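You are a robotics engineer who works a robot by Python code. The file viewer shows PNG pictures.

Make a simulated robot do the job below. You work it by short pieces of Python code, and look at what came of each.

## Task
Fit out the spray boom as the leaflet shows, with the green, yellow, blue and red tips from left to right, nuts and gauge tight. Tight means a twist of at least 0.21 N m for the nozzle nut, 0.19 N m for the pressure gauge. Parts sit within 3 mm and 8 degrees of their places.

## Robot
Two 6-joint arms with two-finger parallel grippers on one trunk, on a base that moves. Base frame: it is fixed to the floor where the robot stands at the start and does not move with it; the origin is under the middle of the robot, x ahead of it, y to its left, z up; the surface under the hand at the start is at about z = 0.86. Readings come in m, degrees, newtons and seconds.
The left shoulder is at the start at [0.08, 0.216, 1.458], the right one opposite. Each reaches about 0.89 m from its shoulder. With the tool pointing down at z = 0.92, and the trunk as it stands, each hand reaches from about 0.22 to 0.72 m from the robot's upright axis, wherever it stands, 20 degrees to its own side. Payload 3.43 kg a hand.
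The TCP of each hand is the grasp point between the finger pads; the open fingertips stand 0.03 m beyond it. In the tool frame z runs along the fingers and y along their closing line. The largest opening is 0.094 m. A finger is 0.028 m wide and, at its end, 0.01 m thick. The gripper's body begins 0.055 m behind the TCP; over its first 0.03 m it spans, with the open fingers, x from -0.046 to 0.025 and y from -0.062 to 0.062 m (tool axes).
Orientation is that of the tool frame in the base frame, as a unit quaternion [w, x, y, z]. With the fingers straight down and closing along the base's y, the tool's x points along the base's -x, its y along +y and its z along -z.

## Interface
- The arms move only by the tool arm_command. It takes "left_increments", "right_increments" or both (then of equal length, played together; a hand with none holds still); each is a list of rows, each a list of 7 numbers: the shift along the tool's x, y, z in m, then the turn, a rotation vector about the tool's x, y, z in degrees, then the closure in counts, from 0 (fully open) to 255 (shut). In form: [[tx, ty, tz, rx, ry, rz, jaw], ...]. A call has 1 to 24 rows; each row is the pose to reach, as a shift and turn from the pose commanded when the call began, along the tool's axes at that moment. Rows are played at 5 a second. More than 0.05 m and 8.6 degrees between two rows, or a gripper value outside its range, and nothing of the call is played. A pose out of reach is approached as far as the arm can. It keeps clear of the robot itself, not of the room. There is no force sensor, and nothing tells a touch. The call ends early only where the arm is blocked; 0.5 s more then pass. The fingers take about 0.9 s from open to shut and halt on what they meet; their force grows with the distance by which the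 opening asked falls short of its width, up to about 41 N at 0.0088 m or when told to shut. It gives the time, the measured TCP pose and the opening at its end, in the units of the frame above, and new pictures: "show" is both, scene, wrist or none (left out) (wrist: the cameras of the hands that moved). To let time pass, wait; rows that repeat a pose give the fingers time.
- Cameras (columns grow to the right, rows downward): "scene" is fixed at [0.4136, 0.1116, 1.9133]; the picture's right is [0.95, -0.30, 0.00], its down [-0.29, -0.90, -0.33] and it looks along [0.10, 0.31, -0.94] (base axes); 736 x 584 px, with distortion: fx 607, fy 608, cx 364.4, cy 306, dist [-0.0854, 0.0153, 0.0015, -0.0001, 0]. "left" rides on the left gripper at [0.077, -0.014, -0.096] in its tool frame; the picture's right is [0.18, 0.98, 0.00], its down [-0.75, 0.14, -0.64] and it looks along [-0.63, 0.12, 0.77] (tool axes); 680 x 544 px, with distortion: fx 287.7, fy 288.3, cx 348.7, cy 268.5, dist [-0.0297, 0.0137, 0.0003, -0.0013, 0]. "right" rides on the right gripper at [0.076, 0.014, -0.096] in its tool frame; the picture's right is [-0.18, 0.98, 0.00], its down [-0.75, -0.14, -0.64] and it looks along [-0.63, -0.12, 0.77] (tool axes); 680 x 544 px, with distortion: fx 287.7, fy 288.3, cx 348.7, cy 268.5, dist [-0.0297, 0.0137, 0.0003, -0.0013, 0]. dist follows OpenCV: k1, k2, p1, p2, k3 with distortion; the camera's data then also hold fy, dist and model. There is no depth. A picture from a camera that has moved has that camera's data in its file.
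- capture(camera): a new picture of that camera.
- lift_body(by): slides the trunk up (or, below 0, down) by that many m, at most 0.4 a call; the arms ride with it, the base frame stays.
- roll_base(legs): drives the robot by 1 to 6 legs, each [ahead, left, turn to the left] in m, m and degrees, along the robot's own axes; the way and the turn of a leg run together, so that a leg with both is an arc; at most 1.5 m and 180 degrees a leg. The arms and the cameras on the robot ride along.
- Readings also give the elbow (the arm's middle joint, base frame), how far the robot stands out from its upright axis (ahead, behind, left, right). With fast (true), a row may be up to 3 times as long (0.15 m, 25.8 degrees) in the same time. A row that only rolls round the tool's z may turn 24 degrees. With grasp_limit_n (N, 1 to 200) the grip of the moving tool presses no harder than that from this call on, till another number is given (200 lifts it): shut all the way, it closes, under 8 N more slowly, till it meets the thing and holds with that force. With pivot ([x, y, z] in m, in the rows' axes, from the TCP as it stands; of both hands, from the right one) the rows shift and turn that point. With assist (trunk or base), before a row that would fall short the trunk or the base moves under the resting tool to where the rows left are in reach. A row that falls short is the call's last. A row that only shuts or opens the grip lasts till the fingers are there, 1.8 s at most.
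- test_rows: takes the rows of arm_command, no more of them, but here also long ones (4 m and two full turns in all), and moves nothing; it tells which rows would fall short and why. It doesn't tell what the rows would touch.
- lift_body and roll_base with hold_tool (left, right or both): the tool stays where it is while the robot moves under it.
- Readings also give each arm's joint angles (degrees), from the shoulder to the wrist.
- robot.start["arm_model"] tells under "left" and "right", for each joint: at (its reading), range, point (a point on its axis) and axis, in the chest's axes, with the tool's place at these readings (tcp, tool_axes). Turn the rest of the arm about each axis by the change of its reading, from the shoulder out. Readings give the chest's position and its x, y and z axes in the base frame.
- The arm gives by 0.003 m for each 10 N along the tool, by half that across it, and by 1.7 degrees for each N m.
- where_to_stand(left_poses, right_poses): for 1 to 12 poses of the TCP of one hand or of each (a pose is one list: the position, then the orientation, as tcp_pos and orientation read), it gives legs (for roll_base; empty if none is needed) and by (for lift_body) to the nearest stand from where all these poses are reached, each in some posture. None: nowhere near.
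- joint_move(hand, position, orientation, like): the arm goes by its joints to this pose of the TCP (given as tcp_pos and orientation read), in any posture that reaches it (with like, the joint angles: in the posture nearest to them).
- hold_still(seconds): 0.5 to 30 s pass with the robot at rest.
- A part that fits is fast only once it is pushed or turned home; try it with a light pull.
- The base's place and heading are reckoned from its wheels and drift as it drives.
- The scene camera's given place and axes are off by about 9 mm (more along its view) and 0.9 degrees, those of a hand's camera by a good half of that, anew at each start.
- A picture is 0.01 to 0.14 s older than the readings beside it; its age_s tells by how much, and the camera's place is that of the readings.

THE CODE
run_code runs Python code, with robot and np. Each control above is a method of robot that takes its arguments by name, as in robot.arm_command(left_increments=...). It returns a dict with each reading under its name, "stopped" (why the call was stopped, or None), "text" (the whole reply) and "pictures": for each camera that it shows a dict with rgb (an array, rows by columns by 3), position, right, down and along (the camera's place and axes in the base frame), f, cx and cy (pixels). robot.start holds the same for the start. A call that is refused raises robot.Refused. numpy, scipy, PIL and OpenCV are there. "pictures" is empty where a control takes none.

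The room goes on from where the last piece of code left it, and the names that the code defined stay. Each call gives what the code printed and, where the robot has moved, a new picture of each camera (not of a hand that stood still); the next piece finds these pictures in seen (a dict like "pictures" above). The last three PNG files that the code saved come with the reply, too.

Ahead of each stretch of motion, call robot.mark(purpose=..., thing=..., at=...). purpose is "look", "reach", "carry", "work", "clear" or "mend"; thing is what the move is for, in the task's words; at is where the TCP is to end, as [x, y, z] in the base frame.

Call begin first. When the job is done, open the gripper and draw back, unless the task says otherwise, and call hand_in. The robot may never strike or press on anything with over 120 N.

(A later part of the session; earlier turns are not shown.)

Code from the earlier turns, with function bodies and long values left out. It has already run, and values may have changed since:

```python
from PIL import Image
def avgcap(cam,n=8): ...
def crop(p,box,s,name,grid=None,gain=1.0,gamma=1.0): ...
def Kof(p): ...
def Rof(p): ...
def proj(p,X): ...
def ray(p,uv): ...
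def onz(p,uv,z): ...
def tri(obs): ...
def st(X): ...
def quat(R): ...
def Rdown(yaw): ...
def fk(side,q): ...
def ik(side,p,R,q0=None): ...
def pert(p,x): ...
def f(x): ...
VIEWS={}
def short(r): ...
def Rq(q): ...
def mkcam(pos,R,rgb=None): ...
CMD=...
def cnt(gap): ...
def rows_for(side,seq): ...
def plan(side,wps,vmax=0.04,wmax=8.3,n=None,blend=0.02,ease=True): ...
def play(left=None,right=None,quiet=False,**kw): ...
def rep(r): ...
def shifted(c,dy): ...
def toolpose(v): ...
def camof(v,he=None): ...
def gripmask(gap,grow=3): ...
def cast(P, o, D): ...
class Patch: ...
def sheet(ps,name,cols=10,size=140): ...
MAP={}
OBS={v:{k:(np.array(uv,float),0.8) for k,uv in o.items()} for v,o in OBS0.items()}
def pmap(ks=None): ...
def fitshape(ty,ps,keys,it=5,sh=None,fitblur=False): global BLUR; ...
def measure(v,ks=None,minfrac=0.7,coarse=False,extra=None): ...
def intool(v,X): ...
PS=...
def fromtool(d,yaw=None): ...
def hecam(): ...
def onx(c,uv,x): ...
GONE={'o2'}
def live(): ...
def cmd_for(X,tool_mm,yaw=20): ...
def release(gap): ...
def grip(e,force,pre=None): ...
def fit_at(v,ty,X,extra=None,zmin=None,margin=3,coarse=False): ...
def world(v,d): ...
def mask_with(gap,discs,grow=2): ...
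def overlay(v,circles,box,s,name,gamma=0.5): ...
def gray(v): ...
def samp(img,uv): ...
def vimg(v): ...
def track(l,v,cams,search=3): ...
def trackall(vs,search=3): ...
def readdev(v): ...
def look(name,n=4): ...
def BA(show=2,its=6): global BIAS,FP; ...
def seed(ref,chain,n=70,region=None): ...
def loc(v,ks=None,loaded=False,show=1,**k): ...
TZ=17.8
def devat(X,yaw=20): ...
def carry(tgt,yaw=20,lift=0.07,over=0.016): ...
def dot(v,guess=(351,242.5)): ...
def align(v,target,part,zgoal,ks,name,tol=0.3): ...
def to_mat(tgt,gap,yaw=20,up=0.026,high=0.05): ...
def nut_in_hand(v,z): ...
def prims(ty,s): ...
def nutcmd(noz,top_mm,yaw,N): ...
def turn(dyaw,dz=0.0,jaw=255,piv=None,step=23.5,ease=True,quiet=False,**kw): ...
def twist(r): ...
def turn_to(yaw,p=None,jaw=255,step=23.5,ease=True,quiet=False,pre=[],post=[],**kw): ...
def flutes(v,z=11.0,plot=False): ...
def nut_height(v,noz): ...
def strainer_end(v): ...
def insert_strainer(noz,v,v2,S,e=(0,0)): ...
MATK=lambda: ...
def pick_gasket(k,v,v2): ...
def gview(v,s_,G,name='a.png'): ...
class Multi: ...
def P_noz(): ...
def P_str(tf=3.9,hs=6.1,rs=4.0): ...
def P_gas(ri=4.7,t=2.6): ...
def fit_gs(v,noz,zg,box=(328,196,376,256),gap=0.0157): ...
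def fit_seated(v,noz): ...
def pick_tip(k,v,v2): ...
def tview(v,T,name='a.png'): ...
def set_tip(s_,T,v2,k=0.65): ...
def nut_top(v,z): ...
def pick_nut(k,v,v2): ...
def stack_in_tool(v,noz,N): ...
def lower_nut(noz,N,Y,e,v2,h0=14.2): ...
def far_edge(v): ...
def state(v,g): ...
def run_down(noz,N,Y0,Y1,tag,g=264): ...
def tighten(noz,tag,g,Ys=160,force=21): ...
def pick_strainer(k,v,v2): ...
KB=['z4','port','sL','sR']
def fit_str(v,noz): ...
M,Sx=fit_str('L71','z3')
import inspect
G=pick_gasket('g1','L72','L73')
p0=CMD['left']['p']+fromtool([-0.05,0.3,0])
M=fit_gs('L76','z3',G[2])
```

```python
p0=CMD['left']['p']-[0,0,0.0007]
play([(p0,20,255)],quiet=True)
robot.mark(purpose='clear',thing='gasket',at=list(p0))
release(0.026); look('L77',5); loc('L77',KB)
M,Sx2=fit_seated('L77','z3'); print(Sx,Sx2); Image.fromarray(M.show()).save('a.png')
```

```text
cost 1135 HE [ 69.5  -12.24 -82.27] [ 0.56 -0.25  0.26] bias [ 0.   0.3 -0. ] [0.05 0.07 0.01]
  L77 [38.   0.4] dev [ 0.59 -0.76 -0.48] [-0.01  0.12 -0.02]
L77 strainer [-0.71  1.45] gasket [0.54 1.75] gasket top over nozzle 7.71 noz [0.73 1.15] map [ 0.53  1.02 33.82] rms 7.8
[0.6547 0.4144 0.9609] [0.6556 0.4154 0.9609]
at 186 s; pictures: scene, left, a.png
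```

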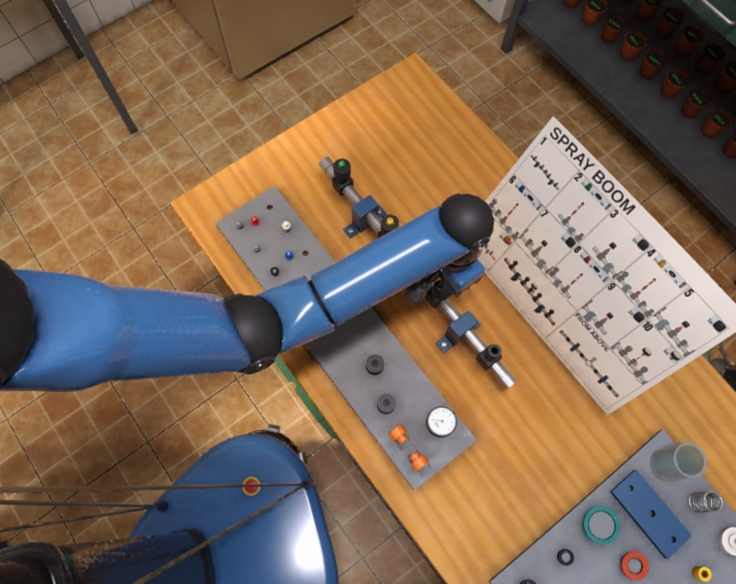

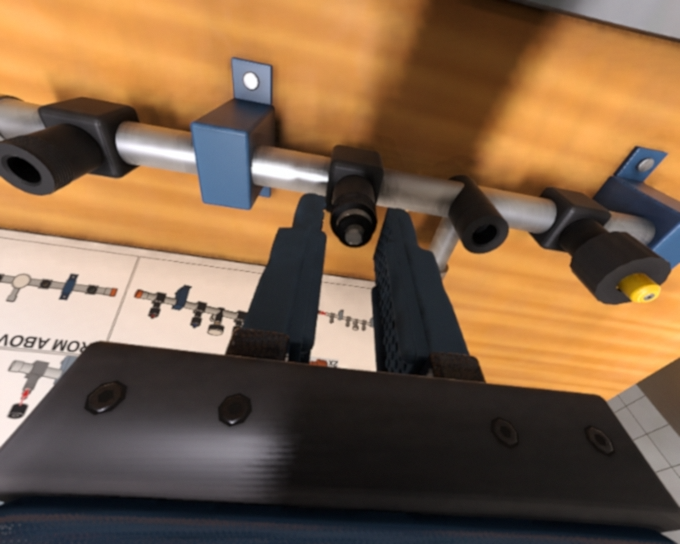

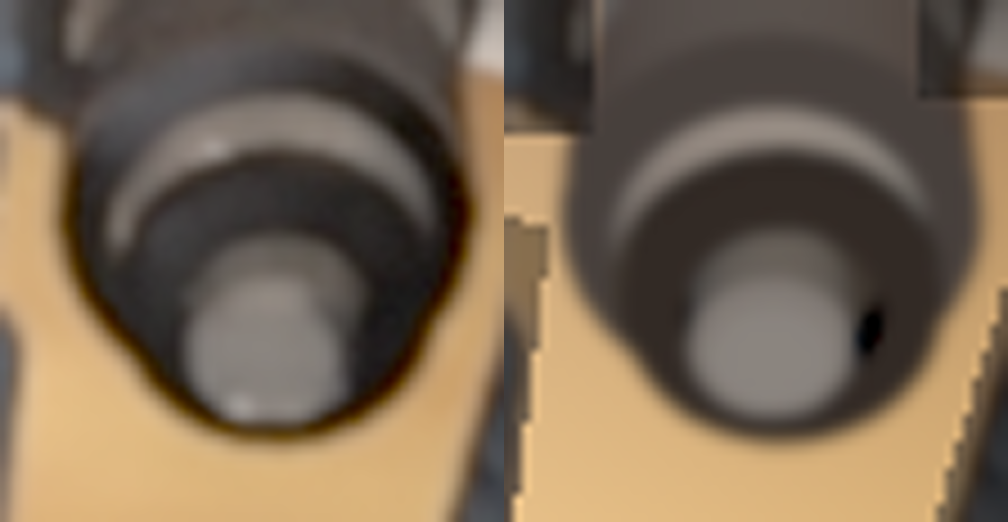

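```python
for k,v in VIEWS.items():
    if k.startswith('L') and 'cmd' in v and v['gap']>0.02 and v['gap']<0.03 and v['cmd']['p'][2]>0.95: print(k,np.round(v['cmd']['p'],4),round(v['gap'],4))
```

```text
L16 [0.558  0.6764 0.9918] 0.026
L23 [0.5575 0.6777 0.9989] 0.0259
L46 [0.6057 0.5459 0.9923] 0.0265
L53 [0.6057 0.5444 0.9916] 0.026
L58 [0.6062 0.5459 0.9974] 0.0258
L71 [0.6539 0.4139 0.9928] 0.0263
L77 [0.6549 0.4146 0.9913] 0.0257
at 186 s; pictures: none, as the robot has not moved
```

```python
Image.fromarray(np.hstack([crop(VIEWS[v],(324,190,380,256),9,None,10,gamma=0.45) for v in ('L53','L71','L77')])).save('a.png')
for v,n in (('L53','z2'),('L71','z3'),('L77','z3')): print(v,intool(v,MAP[n]))
```

```text
L53 [-0.1974  0.8824 33.8025]
L71 [-0.5407  0.9248 35.6016]
L77 [ 0.5346  1.015  33.8237]
at 186 s; pictures: a.png
```

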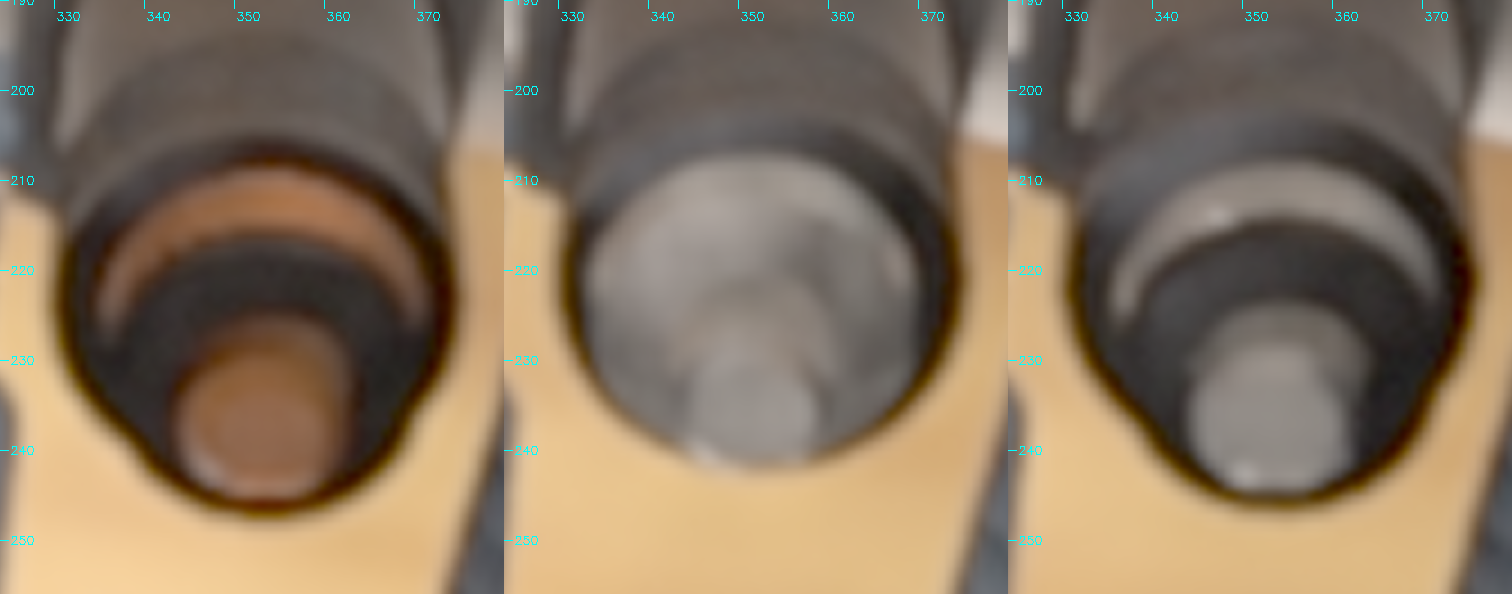

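```python
Sx=world('L77',[0.2,1.35,33.82-3.9]); print(Sx-MAP['z3'])
tgt=cmd_for(MAP['blue'],[0,.15,TZ])
robot.mark(purpose='reach',thing='blue tip',at=list(tgt))
r=play(to_mat(tgt,0.023)); look('L78',4); loc('L78',MATK()); print(TZ,intool('L78',MAP['blue']))
```

```text
[0.0002 0.0004 0.0039]
t=189.1 cmd=[0.425  0.5786 0.905 ] yaw=20.0 meas-cmd mm=[ 0.4 -1.1  1. ] rot=[ 0.3   0.29 -0.08] gap=0.0249 q=[44.6, 1.5, 0.0, 90.6, -0.4, -92.1, -24.7] chest=1.4981
cost 1139 HE [ 69.5  -12.24 -82.27] [ 0.56 -0.25  0.26] bias [0.  0.3 0. ] [0.05 0.07 0.  ]
  L78 [3.  0.5] dev [ 0.07 -0.39  0.69] [ 0.14  0.06 -0.11]
17.8 [-0.0703  0.4903 18.5072]
at 189 s; pictures: scene, left
```

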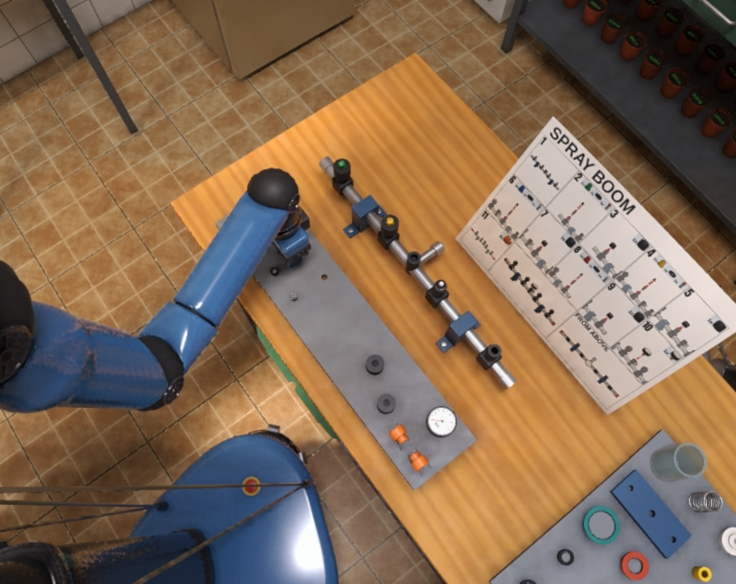

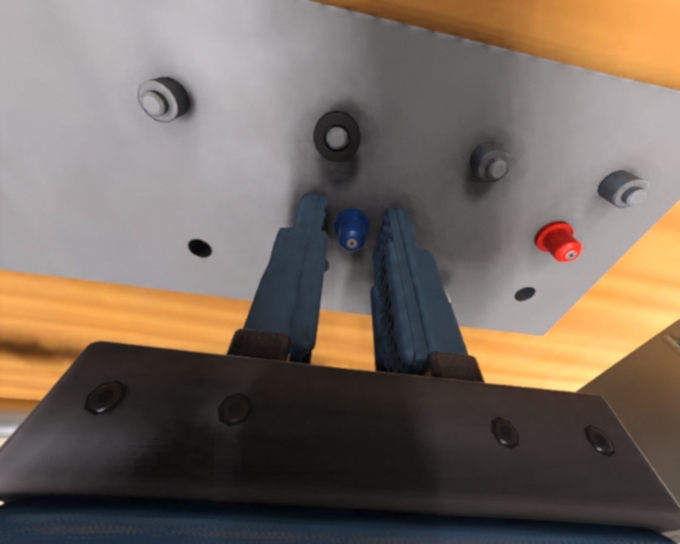

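```python
T=pick_tip('blue','L78','L79')
tgt=cmd_for(Sx+[0,0,.009],T+[0,0,16])
robot.mark(purpose='carry',thing='blue tip',at=list(tgt))
r=play(carry(tgt,over=0.014)); look('L80',5); loc('L80',KB); s_,T=tview('L80',T)
```

```text
t=191.2 cmd=[0.425  0.5788 0.9046] yaw=20.0 meas-cmd mm=[0.  0.2 1.8] rot=[ 0.15 -0.21 -0.08] gap=0.011 q=[44.9, 1.5, 0.0, 90.7, 0.0, -91.8, -25.0] chest=1.4981
cost 1142 HE [ 69.5  -12.24 -82.27] [ 0.56 -0.25  0.26] bias [0.1 0.3 0. ] [0.05 0.07 0.  ]
  L79 [2.  0.1] dev [0.06 0.13 0.62] [ 0.05 -0.17 -0.06]
tip in hand [ 0.6522  0.118  18.0373]
t=194.8 cmd=[0.6554 0.4152 1.0039] yaw=20.0 meas-cmd mm=[-0.2  0.1 -0.1] rot=[ 0.    0.   -0.08] gap=0.011 q=[10.9, 23.9, 0.0, 77.8, 0.0, -101.7, 8.9] chest=1.4981
cost 1158 HE [ 69.49 -12.22 -82.26] [ 0.56 -0.25  0.27] bias [0.  0.3 0. ] [0.05 0.07 0.  ]
  L80 [52.   0.3] dev [0.54 0.23 0.47] [-0.14 -0.03 -0.08]
tip [ 0.8166  0.1748 18.0373] strainer [ 1.218   0.1965 43.5095]
at 195 s; pictures: scene, left, a.png
```

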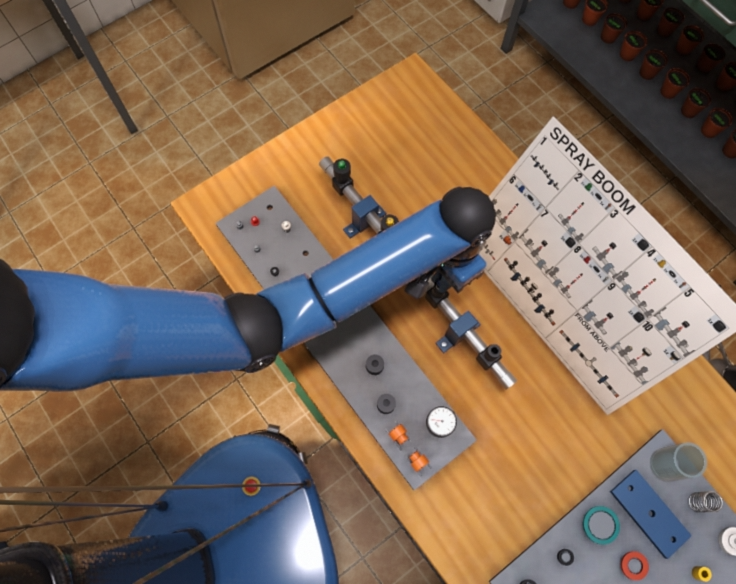

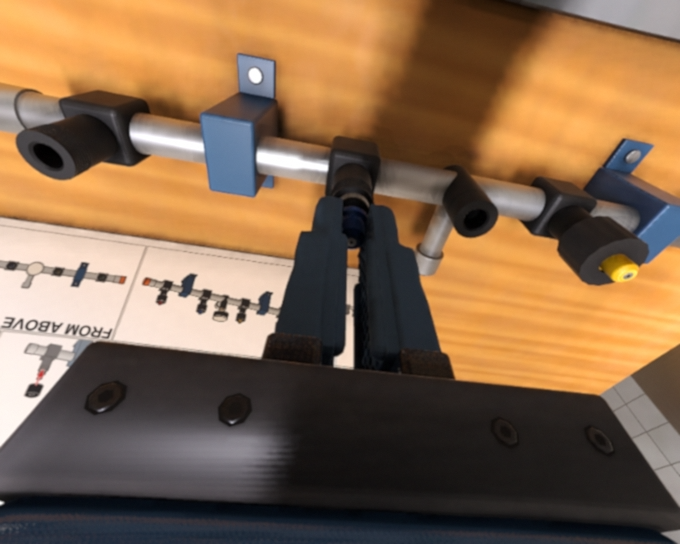

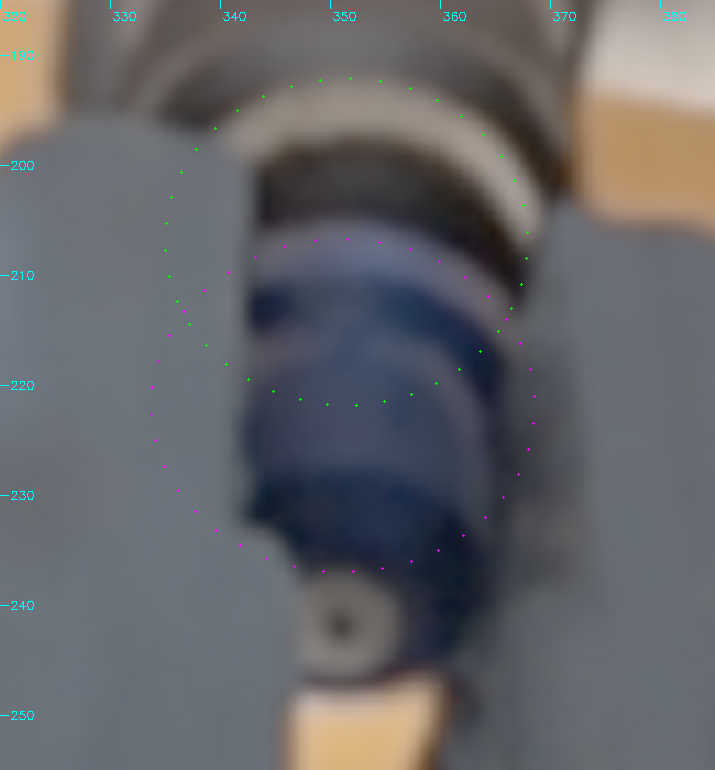

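```python
robot.mark(purpose='carry',thing='blue tip',at=list(CMD['left']['p']-[0,0,0.007]))
s_,T=set_tip(s_,T,'L81',k=0.2)
```

```text
t=196.0 cmd=[0.6554 0.4151 0.9968] yaw=20.0 meas-cmd mm=[0.  0.8 1.2] rot=[-0.02  0.11 -0.08] gap=0.011 q=[11.0, 23.9, 0.0, 76.8, 0.0, -100.8, 8.9] chest=1.4982
cost 1169 HE [ 69.49 -12.22 -82.26] [ 0.56 -0.25  0.27] bias [0.  0.3 0. ] [0.05 0.07 0.  ]
  L81 [51.   0.4] dev [0.   0.47 1.76] [-0.14  0.01 -0.08]
tip [ 0.8181  0.1753 18.0373] strainer [ 0.6964 -0.2438 37.7261]
at 196 s; pictures: scene, left, a.png
```

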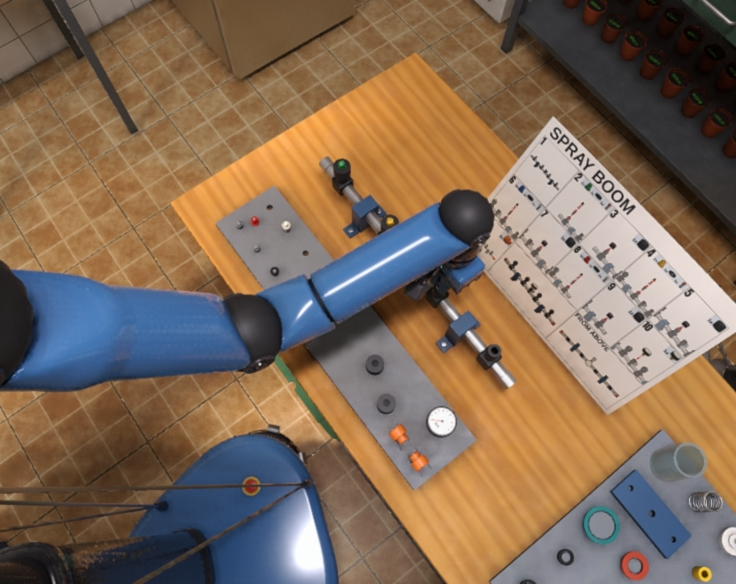

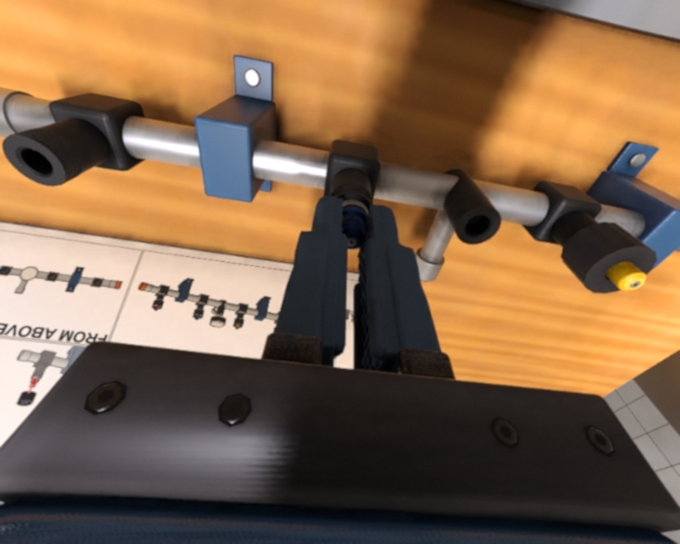

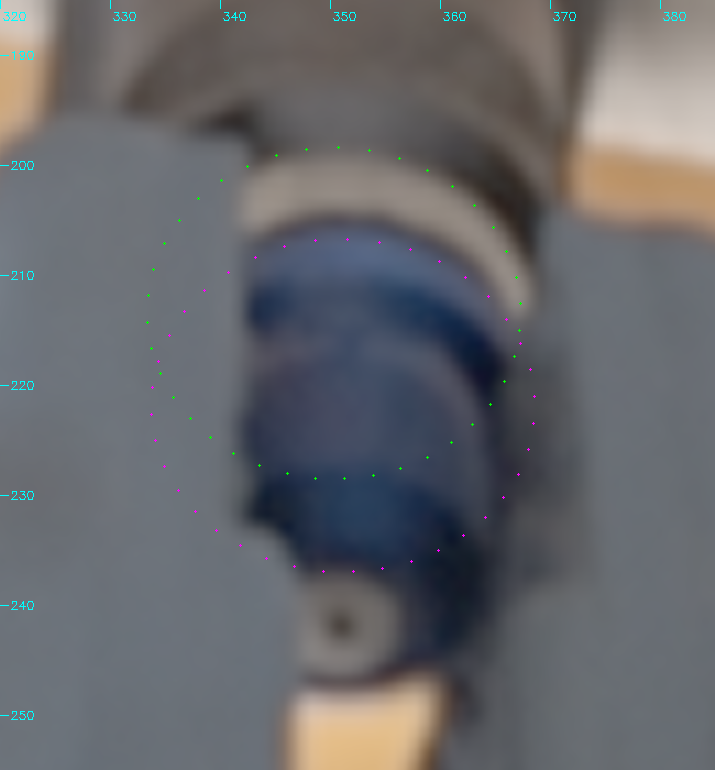

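```python
robot.mark(purpose='clear',thing='blue tip',at=list(CMD['left']['p']))
release(0.026); look('L82',5); GONE.add('z3'); KB=['z4','port','sL','sR']; loc('L82',KB)
Image.fromarray(np.hstack([crop(VIEWS[v],(324,186,380,256),9,None,10,gamma=0.45) for v in ('L23','L58','L82')])).save('a.png')
for v,n in (('L23','z1'),('L58','z2'),('L82','z3')):
    z=intool(v,MAP[n]); d=dot(v,(351,243)); print(v,z,d,onz(hecam(),d,(z[2]-22.6)/1000)*1000-z)
```

```text
cost 1183 HE [ 69.47 -12.21 -82.24] [ 0.56 -0.25  0.28] bias [0.1 0.3 0. ] [0.05 0.07 0.  ]
  L82 [43.   0.4] dev [0.68 0.47 0.  ] [-0.11  0.05 -0.07]
L23 [-0.2793 -1.0925 41.6232] [350.3 242.6] [ -0.049    1.1714 -22.6   ]
L58 [-0.1937  0.0844 40.3106] [350.3 245. ] [ -0.4479   0.0607 -22.6   ]
L82 [ 1.7718 -0.2998 39.9328] [351.5 242.4] [ -0.7404   0.6508 -22.6   ]
at 197 s; pictures: scene, left, a.png
```

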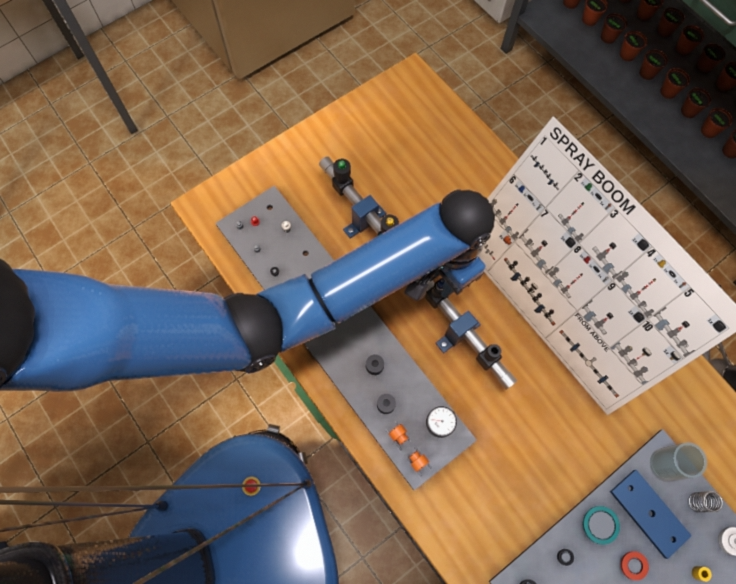

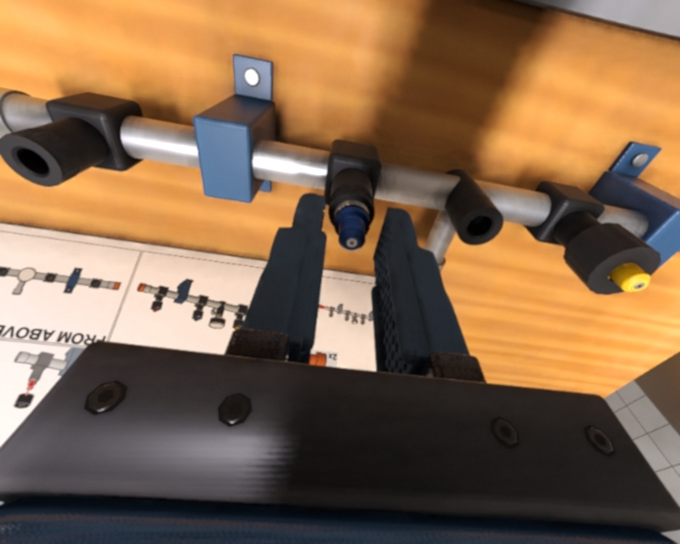

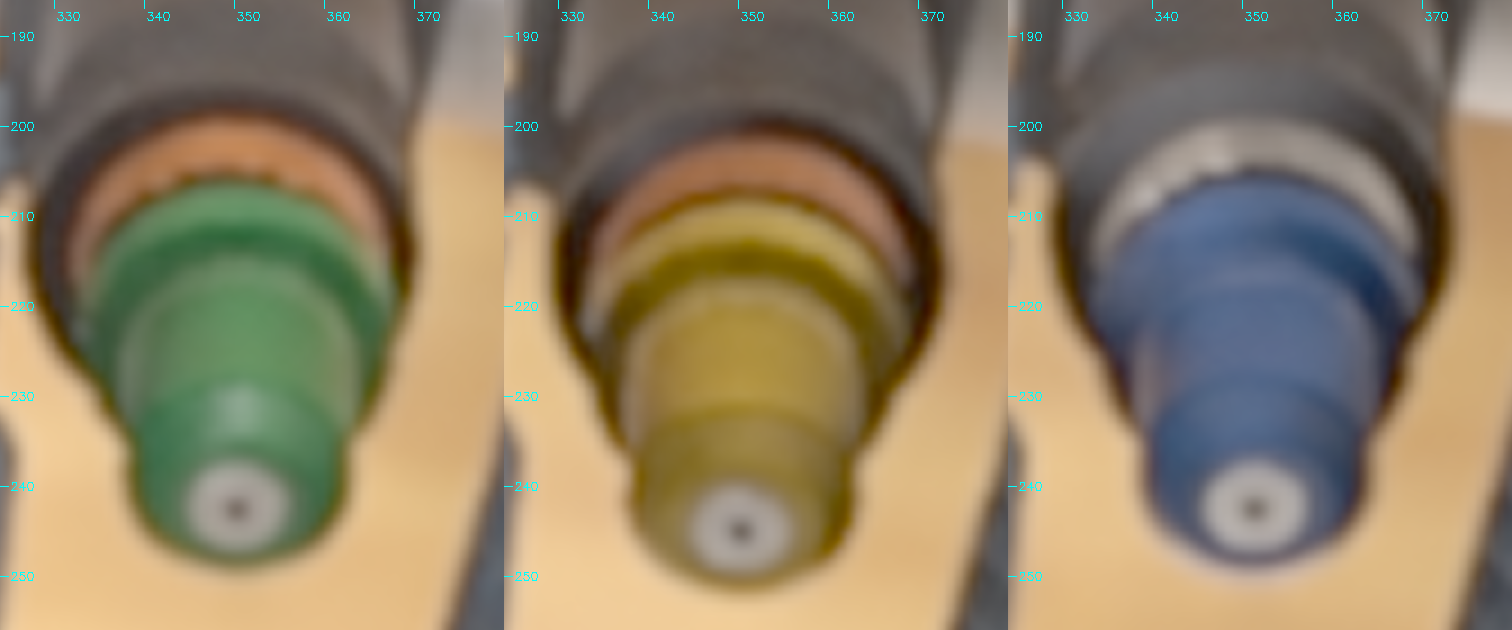

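```python
print([k for k in VIEWS if not k.startswith('L')])
S=robot.capture(camera='scene')['pictures']['scene']
print({k:(v if k!='rgb' else v.shape) for k,v in S.items()})
a=onz(S,(457,240),0.86); b=onz(S,(610,413),0.86); print(a,b,st(a),st(b))
u=(b-a)/np.linalg.norm(b-a); t=onz(S,(553,117),0.86); d=t-np.array(S['position']); s=((a-S['position'])@u)/(d@u); t=S['position']+d*s; print(t,st(t))
print(st(MAP['z3']))
```

```text
['R1', 'S1', 'R2']
{'position': array([0.4136, 0.1116, 1.9133]), 'right': array([ 0.9528, -0.3035,  0.    ]), 'down': array([-0.2868, -0.9005, -0.327 ]), 'along': array([ 0.0992,  0.3116, -0.945 ]), 'f': 607.0, 'cx': 364.4, 'cy': 306.0, 'fy': 608.0, 'dist': array([-0.0854,  0.0153,  0.0015, -0.0001,  0.    ]), 'model': 'radial', 'age_s': 0.103, 'rgb': (584, 736, 3)}
[0.7337 0.5323 0.86  ] [0.8753 0.1389 0.86  ] [0.8679 0.2615 0.86  ] [ 0.8723 -0.1567  0.86  ]
[0.8772 0.584  1.1195] [1.0204 0.2631 1.1195]
[0.7544 0.1763 0.9569]
at 197 s; pictures: none, as the robot has not moved
```

```python
tgt=cmd_for(MAP['n3'],[0,.15,11.8],110)
robot.mark(purpose='reach',thing='nozzle nut',at=list(tgt))
r=play(to_mat(tgt,0.046,110)); look('L83',4); measure('L83',live(),coarse=True); trackall(['L83'],4); BA(1); print(intool('L83',MAP['n3']), nut_top('L83',intool('L83',MAP['n3'])[2]))
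```

```text
t=200.3 cmd=[0.5151 0.3331 0.9054] yaw=110.0 meas-cmd mm=[-0.8  1.2 -0.5] rot=[ 0.32  0.06 -0.3 ] gap=0.0456 q=[2.1, -1.1, 0.0, 93.4, -0.3, -92.3, 107.6] chest=1.4981
cost 1193 HE [ 69.44 -12.22 -82.2 ] [ 0.55 -0.25  0.27] bias [0.  0.3 0. ] [ 0.05  0.07 -0.  ]
  L83 [3.  0.7] dev [-1.42  0.   -0.52] [ 0.16  0.07 -0.19]
[ 0.6468 -1.2978 11.3572] (array([ 1.1778, -0.7273, 11.3572]), np.float64(6.211266965634029))
at 200 s; pictures: scene, left
```

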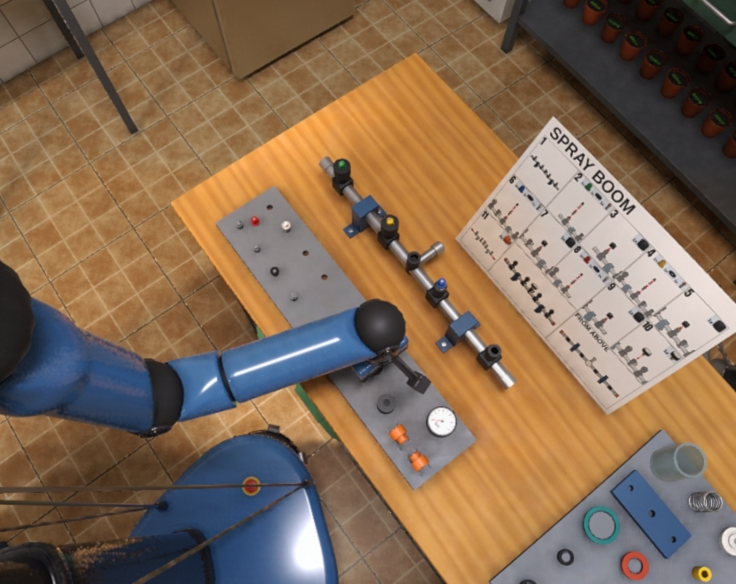

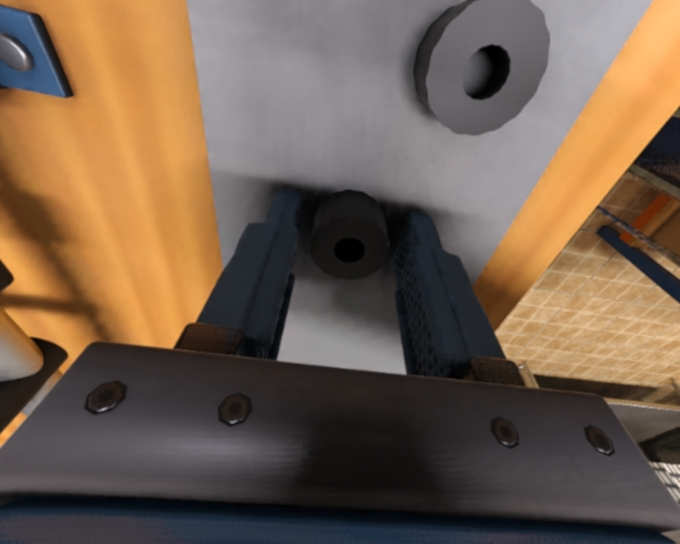

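```python
print(OBS['L83'].keys(), MAP['n4'])
N=pick_nut('n3','L83','L84'); Y0,Y1=178,-157
tgt=nutcmd('z3',49.5,Y0,N)
robot.mark(purpose='carry',thing='nozzle nut',at=list(tgt))
r=play(carry(tgt,Y0,over=.012)); look('L85',5); measure('L85',live(),minfrac=.85,coarse=True); trackall(['L85'],4); BA(1)
N,_=nut_top('L85',12); s_,p=stack_in_tool('L85','z3',N); print('N',N,'stack',s_,'map',intool('L85',MAP['z3']),p.frac)
crop(VIEWS['L85'],(305,140,395,295),5,'a.png',10,gamma=0.45);
```

```text
dict_keys(['n3', 'n4', 'sR']) [0.5127 0.2615 0.8934]
t=202.0 cmd=[0.516  0.3325 0.9054] yaw=110.0 meas-cmd mm=[ 0.3  0.7 -0.8] rot=[ 0.29  0.22 -0.21] gap=0.031 q=[1.8, -0.8, 0.0, 93.2, -0.3, -92.4, 107.9] chest=1.4981
nut in hand [-0.9862  0.1608 12.    ] 6.202075603305269
t=205.3 cmd=[0.6555 0.4149 1.0184] yaw=178.0 meas-cmd mm=[-0.7 -1.1  0.6] rot=[0.   0.11 0.05] gap=0.031 q=[10.8, 24.2, 0.0, 80.0, 0.0, -104.3, 167.1] chest=1.4981
cost 1203 HE [ 69.47 -12.22 -82.2 ] [ 0.55 -0.25  0.28] bias [0.1 0.3 0. ] [ 0.05  0.07 -0.  ]
  L85 [ 3.  18.6] dev [ 0.74 -0.28  0.44] [ 0.02 -0.    0.  ]
N [-0.8905  0.1467 12.    ] stack [ 0.5113 -0.8861 61.9294] map [-1.8036 -0.0658 61.9291] 0.45
at 205 s; pictures: scene, left, a.png
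```

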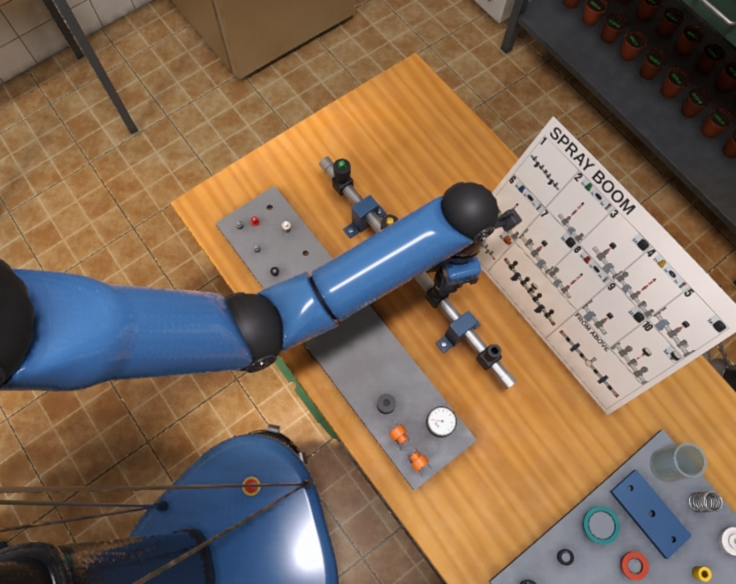

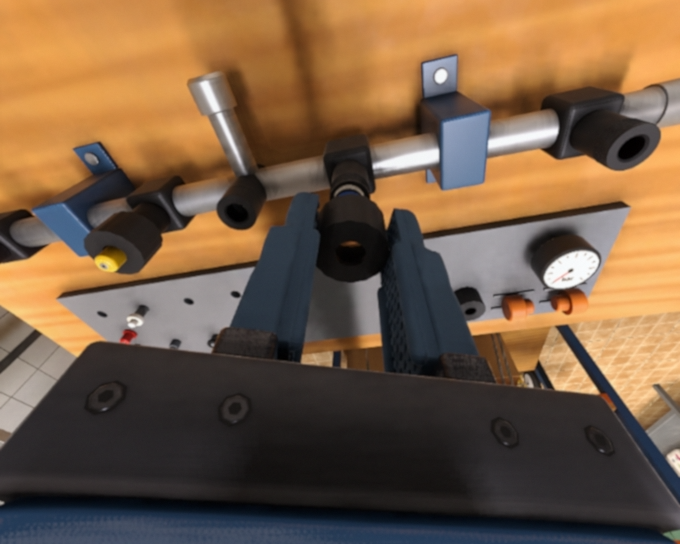

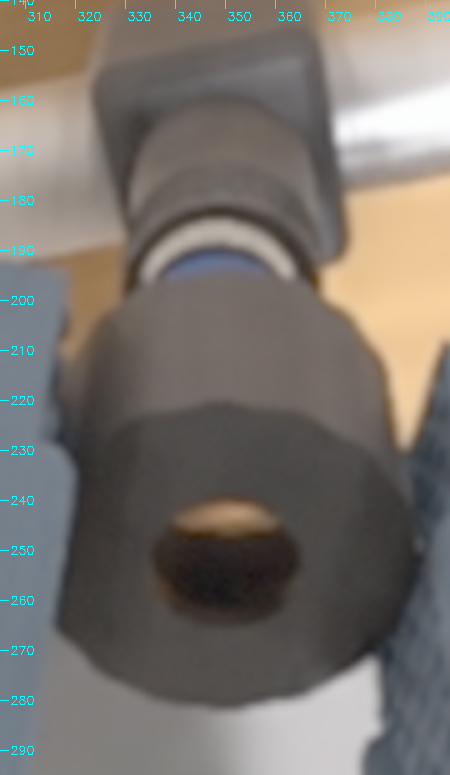

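```python
c=camof(VIEWS['L85'])
for k,(uv,s) in OBS['L85'].items(): print(k,np.round(uv,1),np.round(proj(c,MAP[k][None])[0],1),s)
z=intool('L85',MAP['z3'])
cs=lambda x,col:[(x[0],x[1],z[2],8.25,col),(x[0],x[1],z[2]-3.9,8.25,col),(x[0],x[1],z[2]-6.7,8.1,col),(x[0],x[1],z[2],10.9,col)]
Image.fromarray(np.hstack([overlay('L85',cs(x,(0,255,0)),(320,160,380,215),12,None,0.5) for x in (z,s_)])).save('a.png')
```

```text
sL [151.1 224.9] [145.9 228.6] 0.32000000000000006
sR [447.6 169.8] [441.8 171.1] 0.32000000000000006
z4 [632.1 148.1] [632.1 148. ] 0.2
at 205 s; pictures: a.png
```

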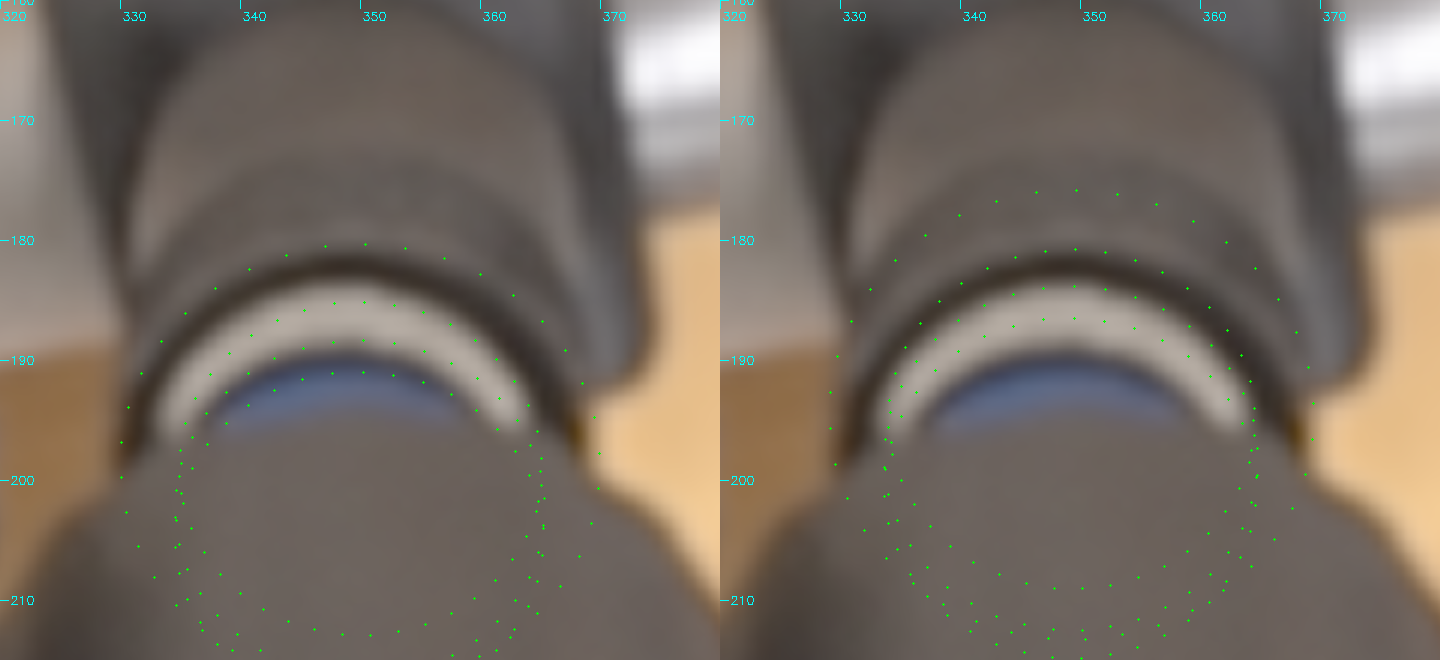

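```python
for k in ('sL','sR'): OBS['L85'].pop(k); PS.pop(('L85',k),None)
BA(1); print(intool('L85',MAP['z3']))
r=lower_nut('z3',N,Y0,(-0.3,-0.65),'L86'); VIEWS['L86']['sig']=(0.003,np.radians(0.4))
print(dot('L86',(350.5,262)))
crop(VIEWS['L86'],(305,170,395,295),6,'a.png',10,gamma=0.45);
```

```text
cost 1196 HE [ 69.46 -12.22 -82.19] [ 0.55 -0.24  0.27] bias [0.1 0.3 0. ] [ 0.06  0.07 -0.  ]
  L85 [1.  0.1] dev [ 0.71 -0.53  0.08] [-0.01 -0.02  0.  ]
[-1.797  -0.3617 61.5705]
t=207.2 cmd=[0.655  0.4155 0.9831] yaw=178.0 meas-cmd mm=[-0.8  0.1  1.3] rot=[ 0.    0.11 -0.06] gap=0.031 q=[10.9, 23.8, 0.0, 74.6, 0.1, -98.5, 166.9] chest=1.497
[349.4 263.5]
at 207 s; pictures: scene, left, a.png
```

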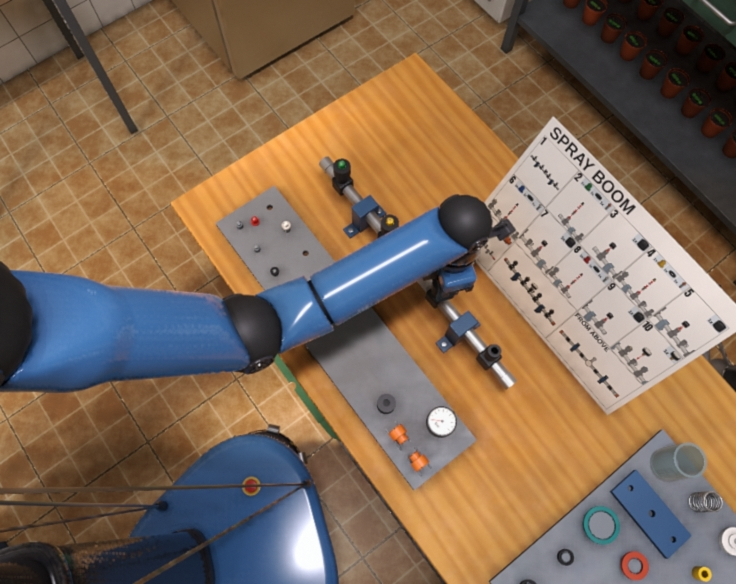

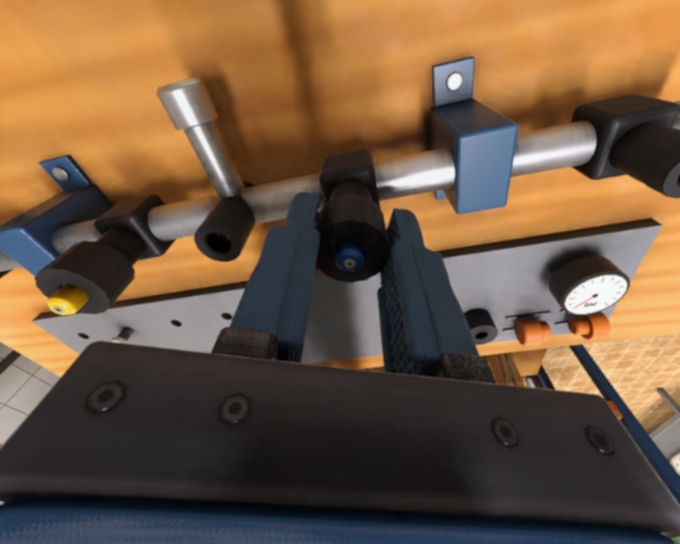

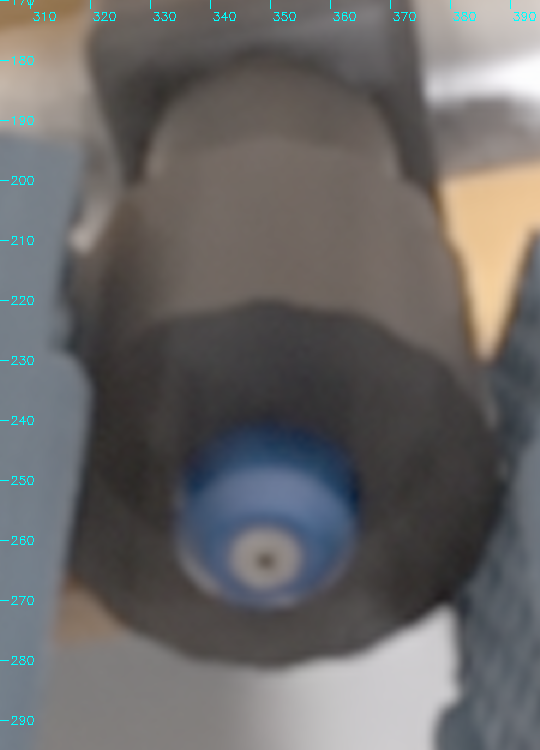

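```python
print(state('L86',263.5))
g=run_down('z3',N,Y0,Y1,'L87',g=264)
```

```text
L86 dot [349.4 263.5] far edge 281.1 diff 17.6 flutes (np.float64(0.17), np.float64(9.2))
263.5
t=210.8 cmd=[0.6549 0.4159 0.9826] yaw=-157.0 meas-cmd mm=[-0.5  0.   2.2] rot=[-0.34 -0.07  0.43] gap=0.0307 q=[11.1, 23.6, 0.0, 74.7, 0.3, -98.3, -167.7] chest=1.4973
L87a dot [349.6 265.2] far edge 280.9 diff 15.7 flutes (np.float64(0.19), np.float64(-7.2))
t=220.2 cmd=[0.6544 0.4147 0.9823] yaw=-157.0 meas-cmd mm=[-0.8  0.3 -0.4] rot=[ 0.29 -0.29 -0.27] gap=0.0304 q=[10.8, 23.3, 0.0, 74.9, -0.2, -98.0, -168.2] chest=1.4962
yaw lag: joints -0.40  tcp -0.27  cam -0.31
L87b dot [349.2 268. ] far edge 281.6 diff 13.6 flutes (np.float64(0.18), np.float64(3.3))
t=229.5 cmd=[0.6544 0.4147 0.9809] yaw=-157.0 meas-cmd mm=[-0.3  0.3 -0.9] rot=[ 0.16 -0.2  -0.4 ] gap=0.0314 q=[10.8, 23.3, 0.0, 74.7, -0.1, -97.7, -168.2] chest=1.4971
yaw lag: joints -0.40  tcp -0.40  cam -0.25
L87c dot [349.1 271.6] far edge 283.4 diff 11.8 flutes (np.float64(0.23), np.float64(3.2))
at 229 s; pictures: scene, left, a.png
```

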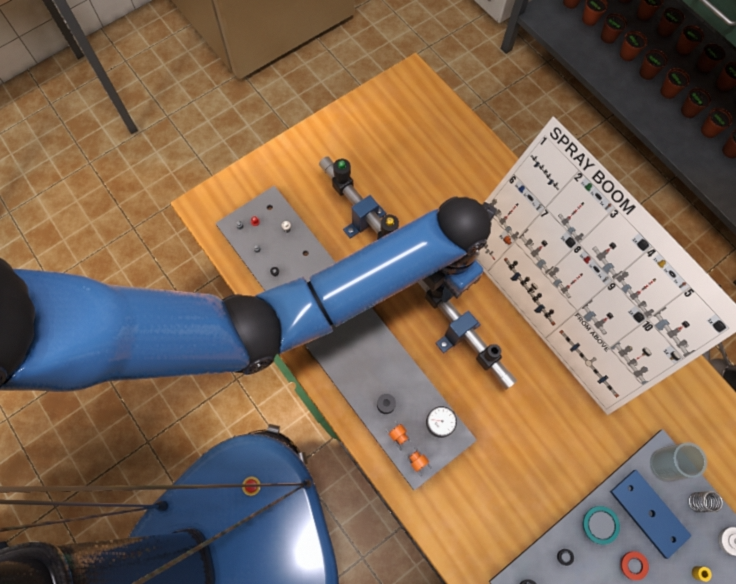

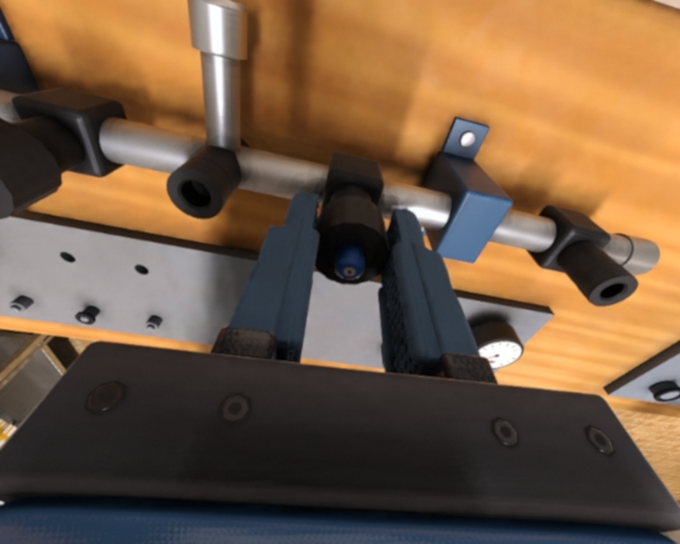

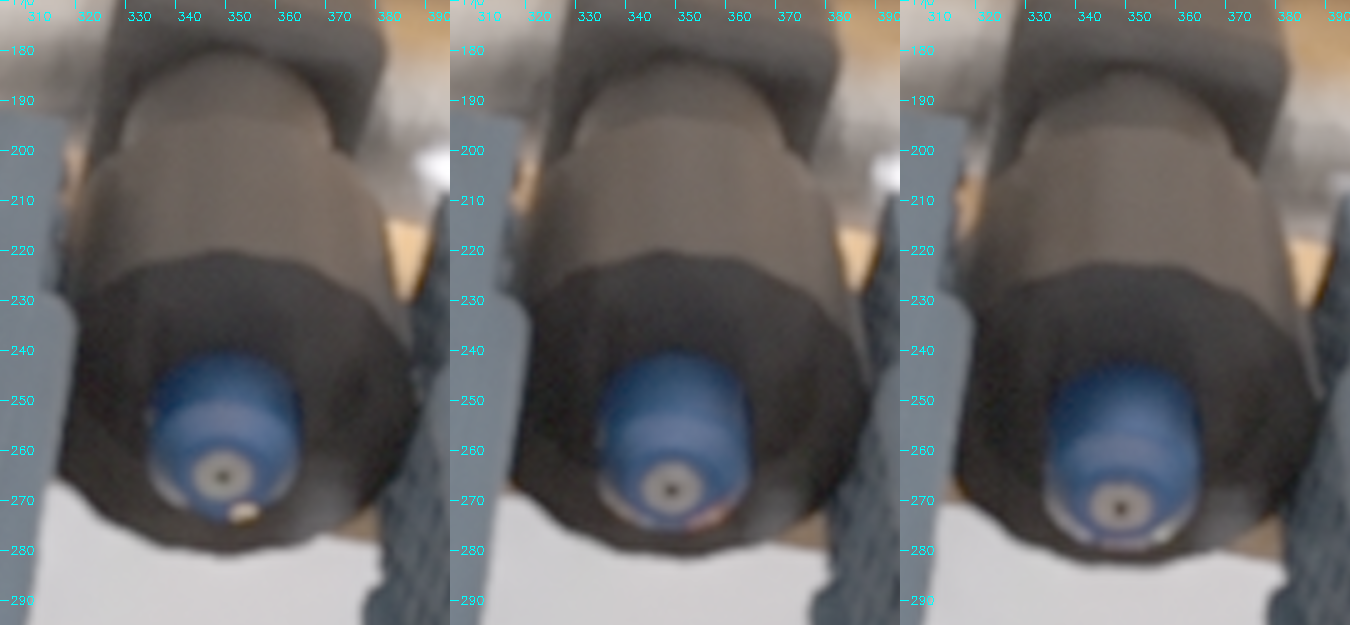

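```python
g=tighten('z3','L88',g)
```

```text
t=236.2 cmd=[0.6544 0.4147 0.981 ] yaw=53.0 meas-cmd mm=[-1.8  0.3 -1. ] rot=[ 0.31 -0.1   0.23] gap=0.0301 q=[10.7, 23.2, 0.0, 74.8, -0.3, -97.9, 42.4] chest=1.4972
yaw lag: joints 0.10  tcp 0.23  cam 0.29
L88a dot [350.5 270. ] far edge 280.3 diff 10.3 flutes (np.float64(0.19), np.float64(3.2))
t=237.4 cmd=[0.6544 0.4147 0.981 ] yaw=20.0 meas-cmd mm=[-1.8  0.5 -1.1] rot=[ 0.15 -0.21  0.51] gap=0.0301 q=[10.8, 23.2, 0.0, 74.9, -0.2, -97.8, 9.6] chest=1.4972
yaw lag: joints 0.40  tcp 0.51  cam 0.50
L88b dot [351.  269.6] far edge 283.9 diff 14.3 flutes (np.float64(0.17), np.float64(7.4))
lags 0.36577878102884354 0.6265048621695654
at 237 s; pictures: scene, left, a.png
```

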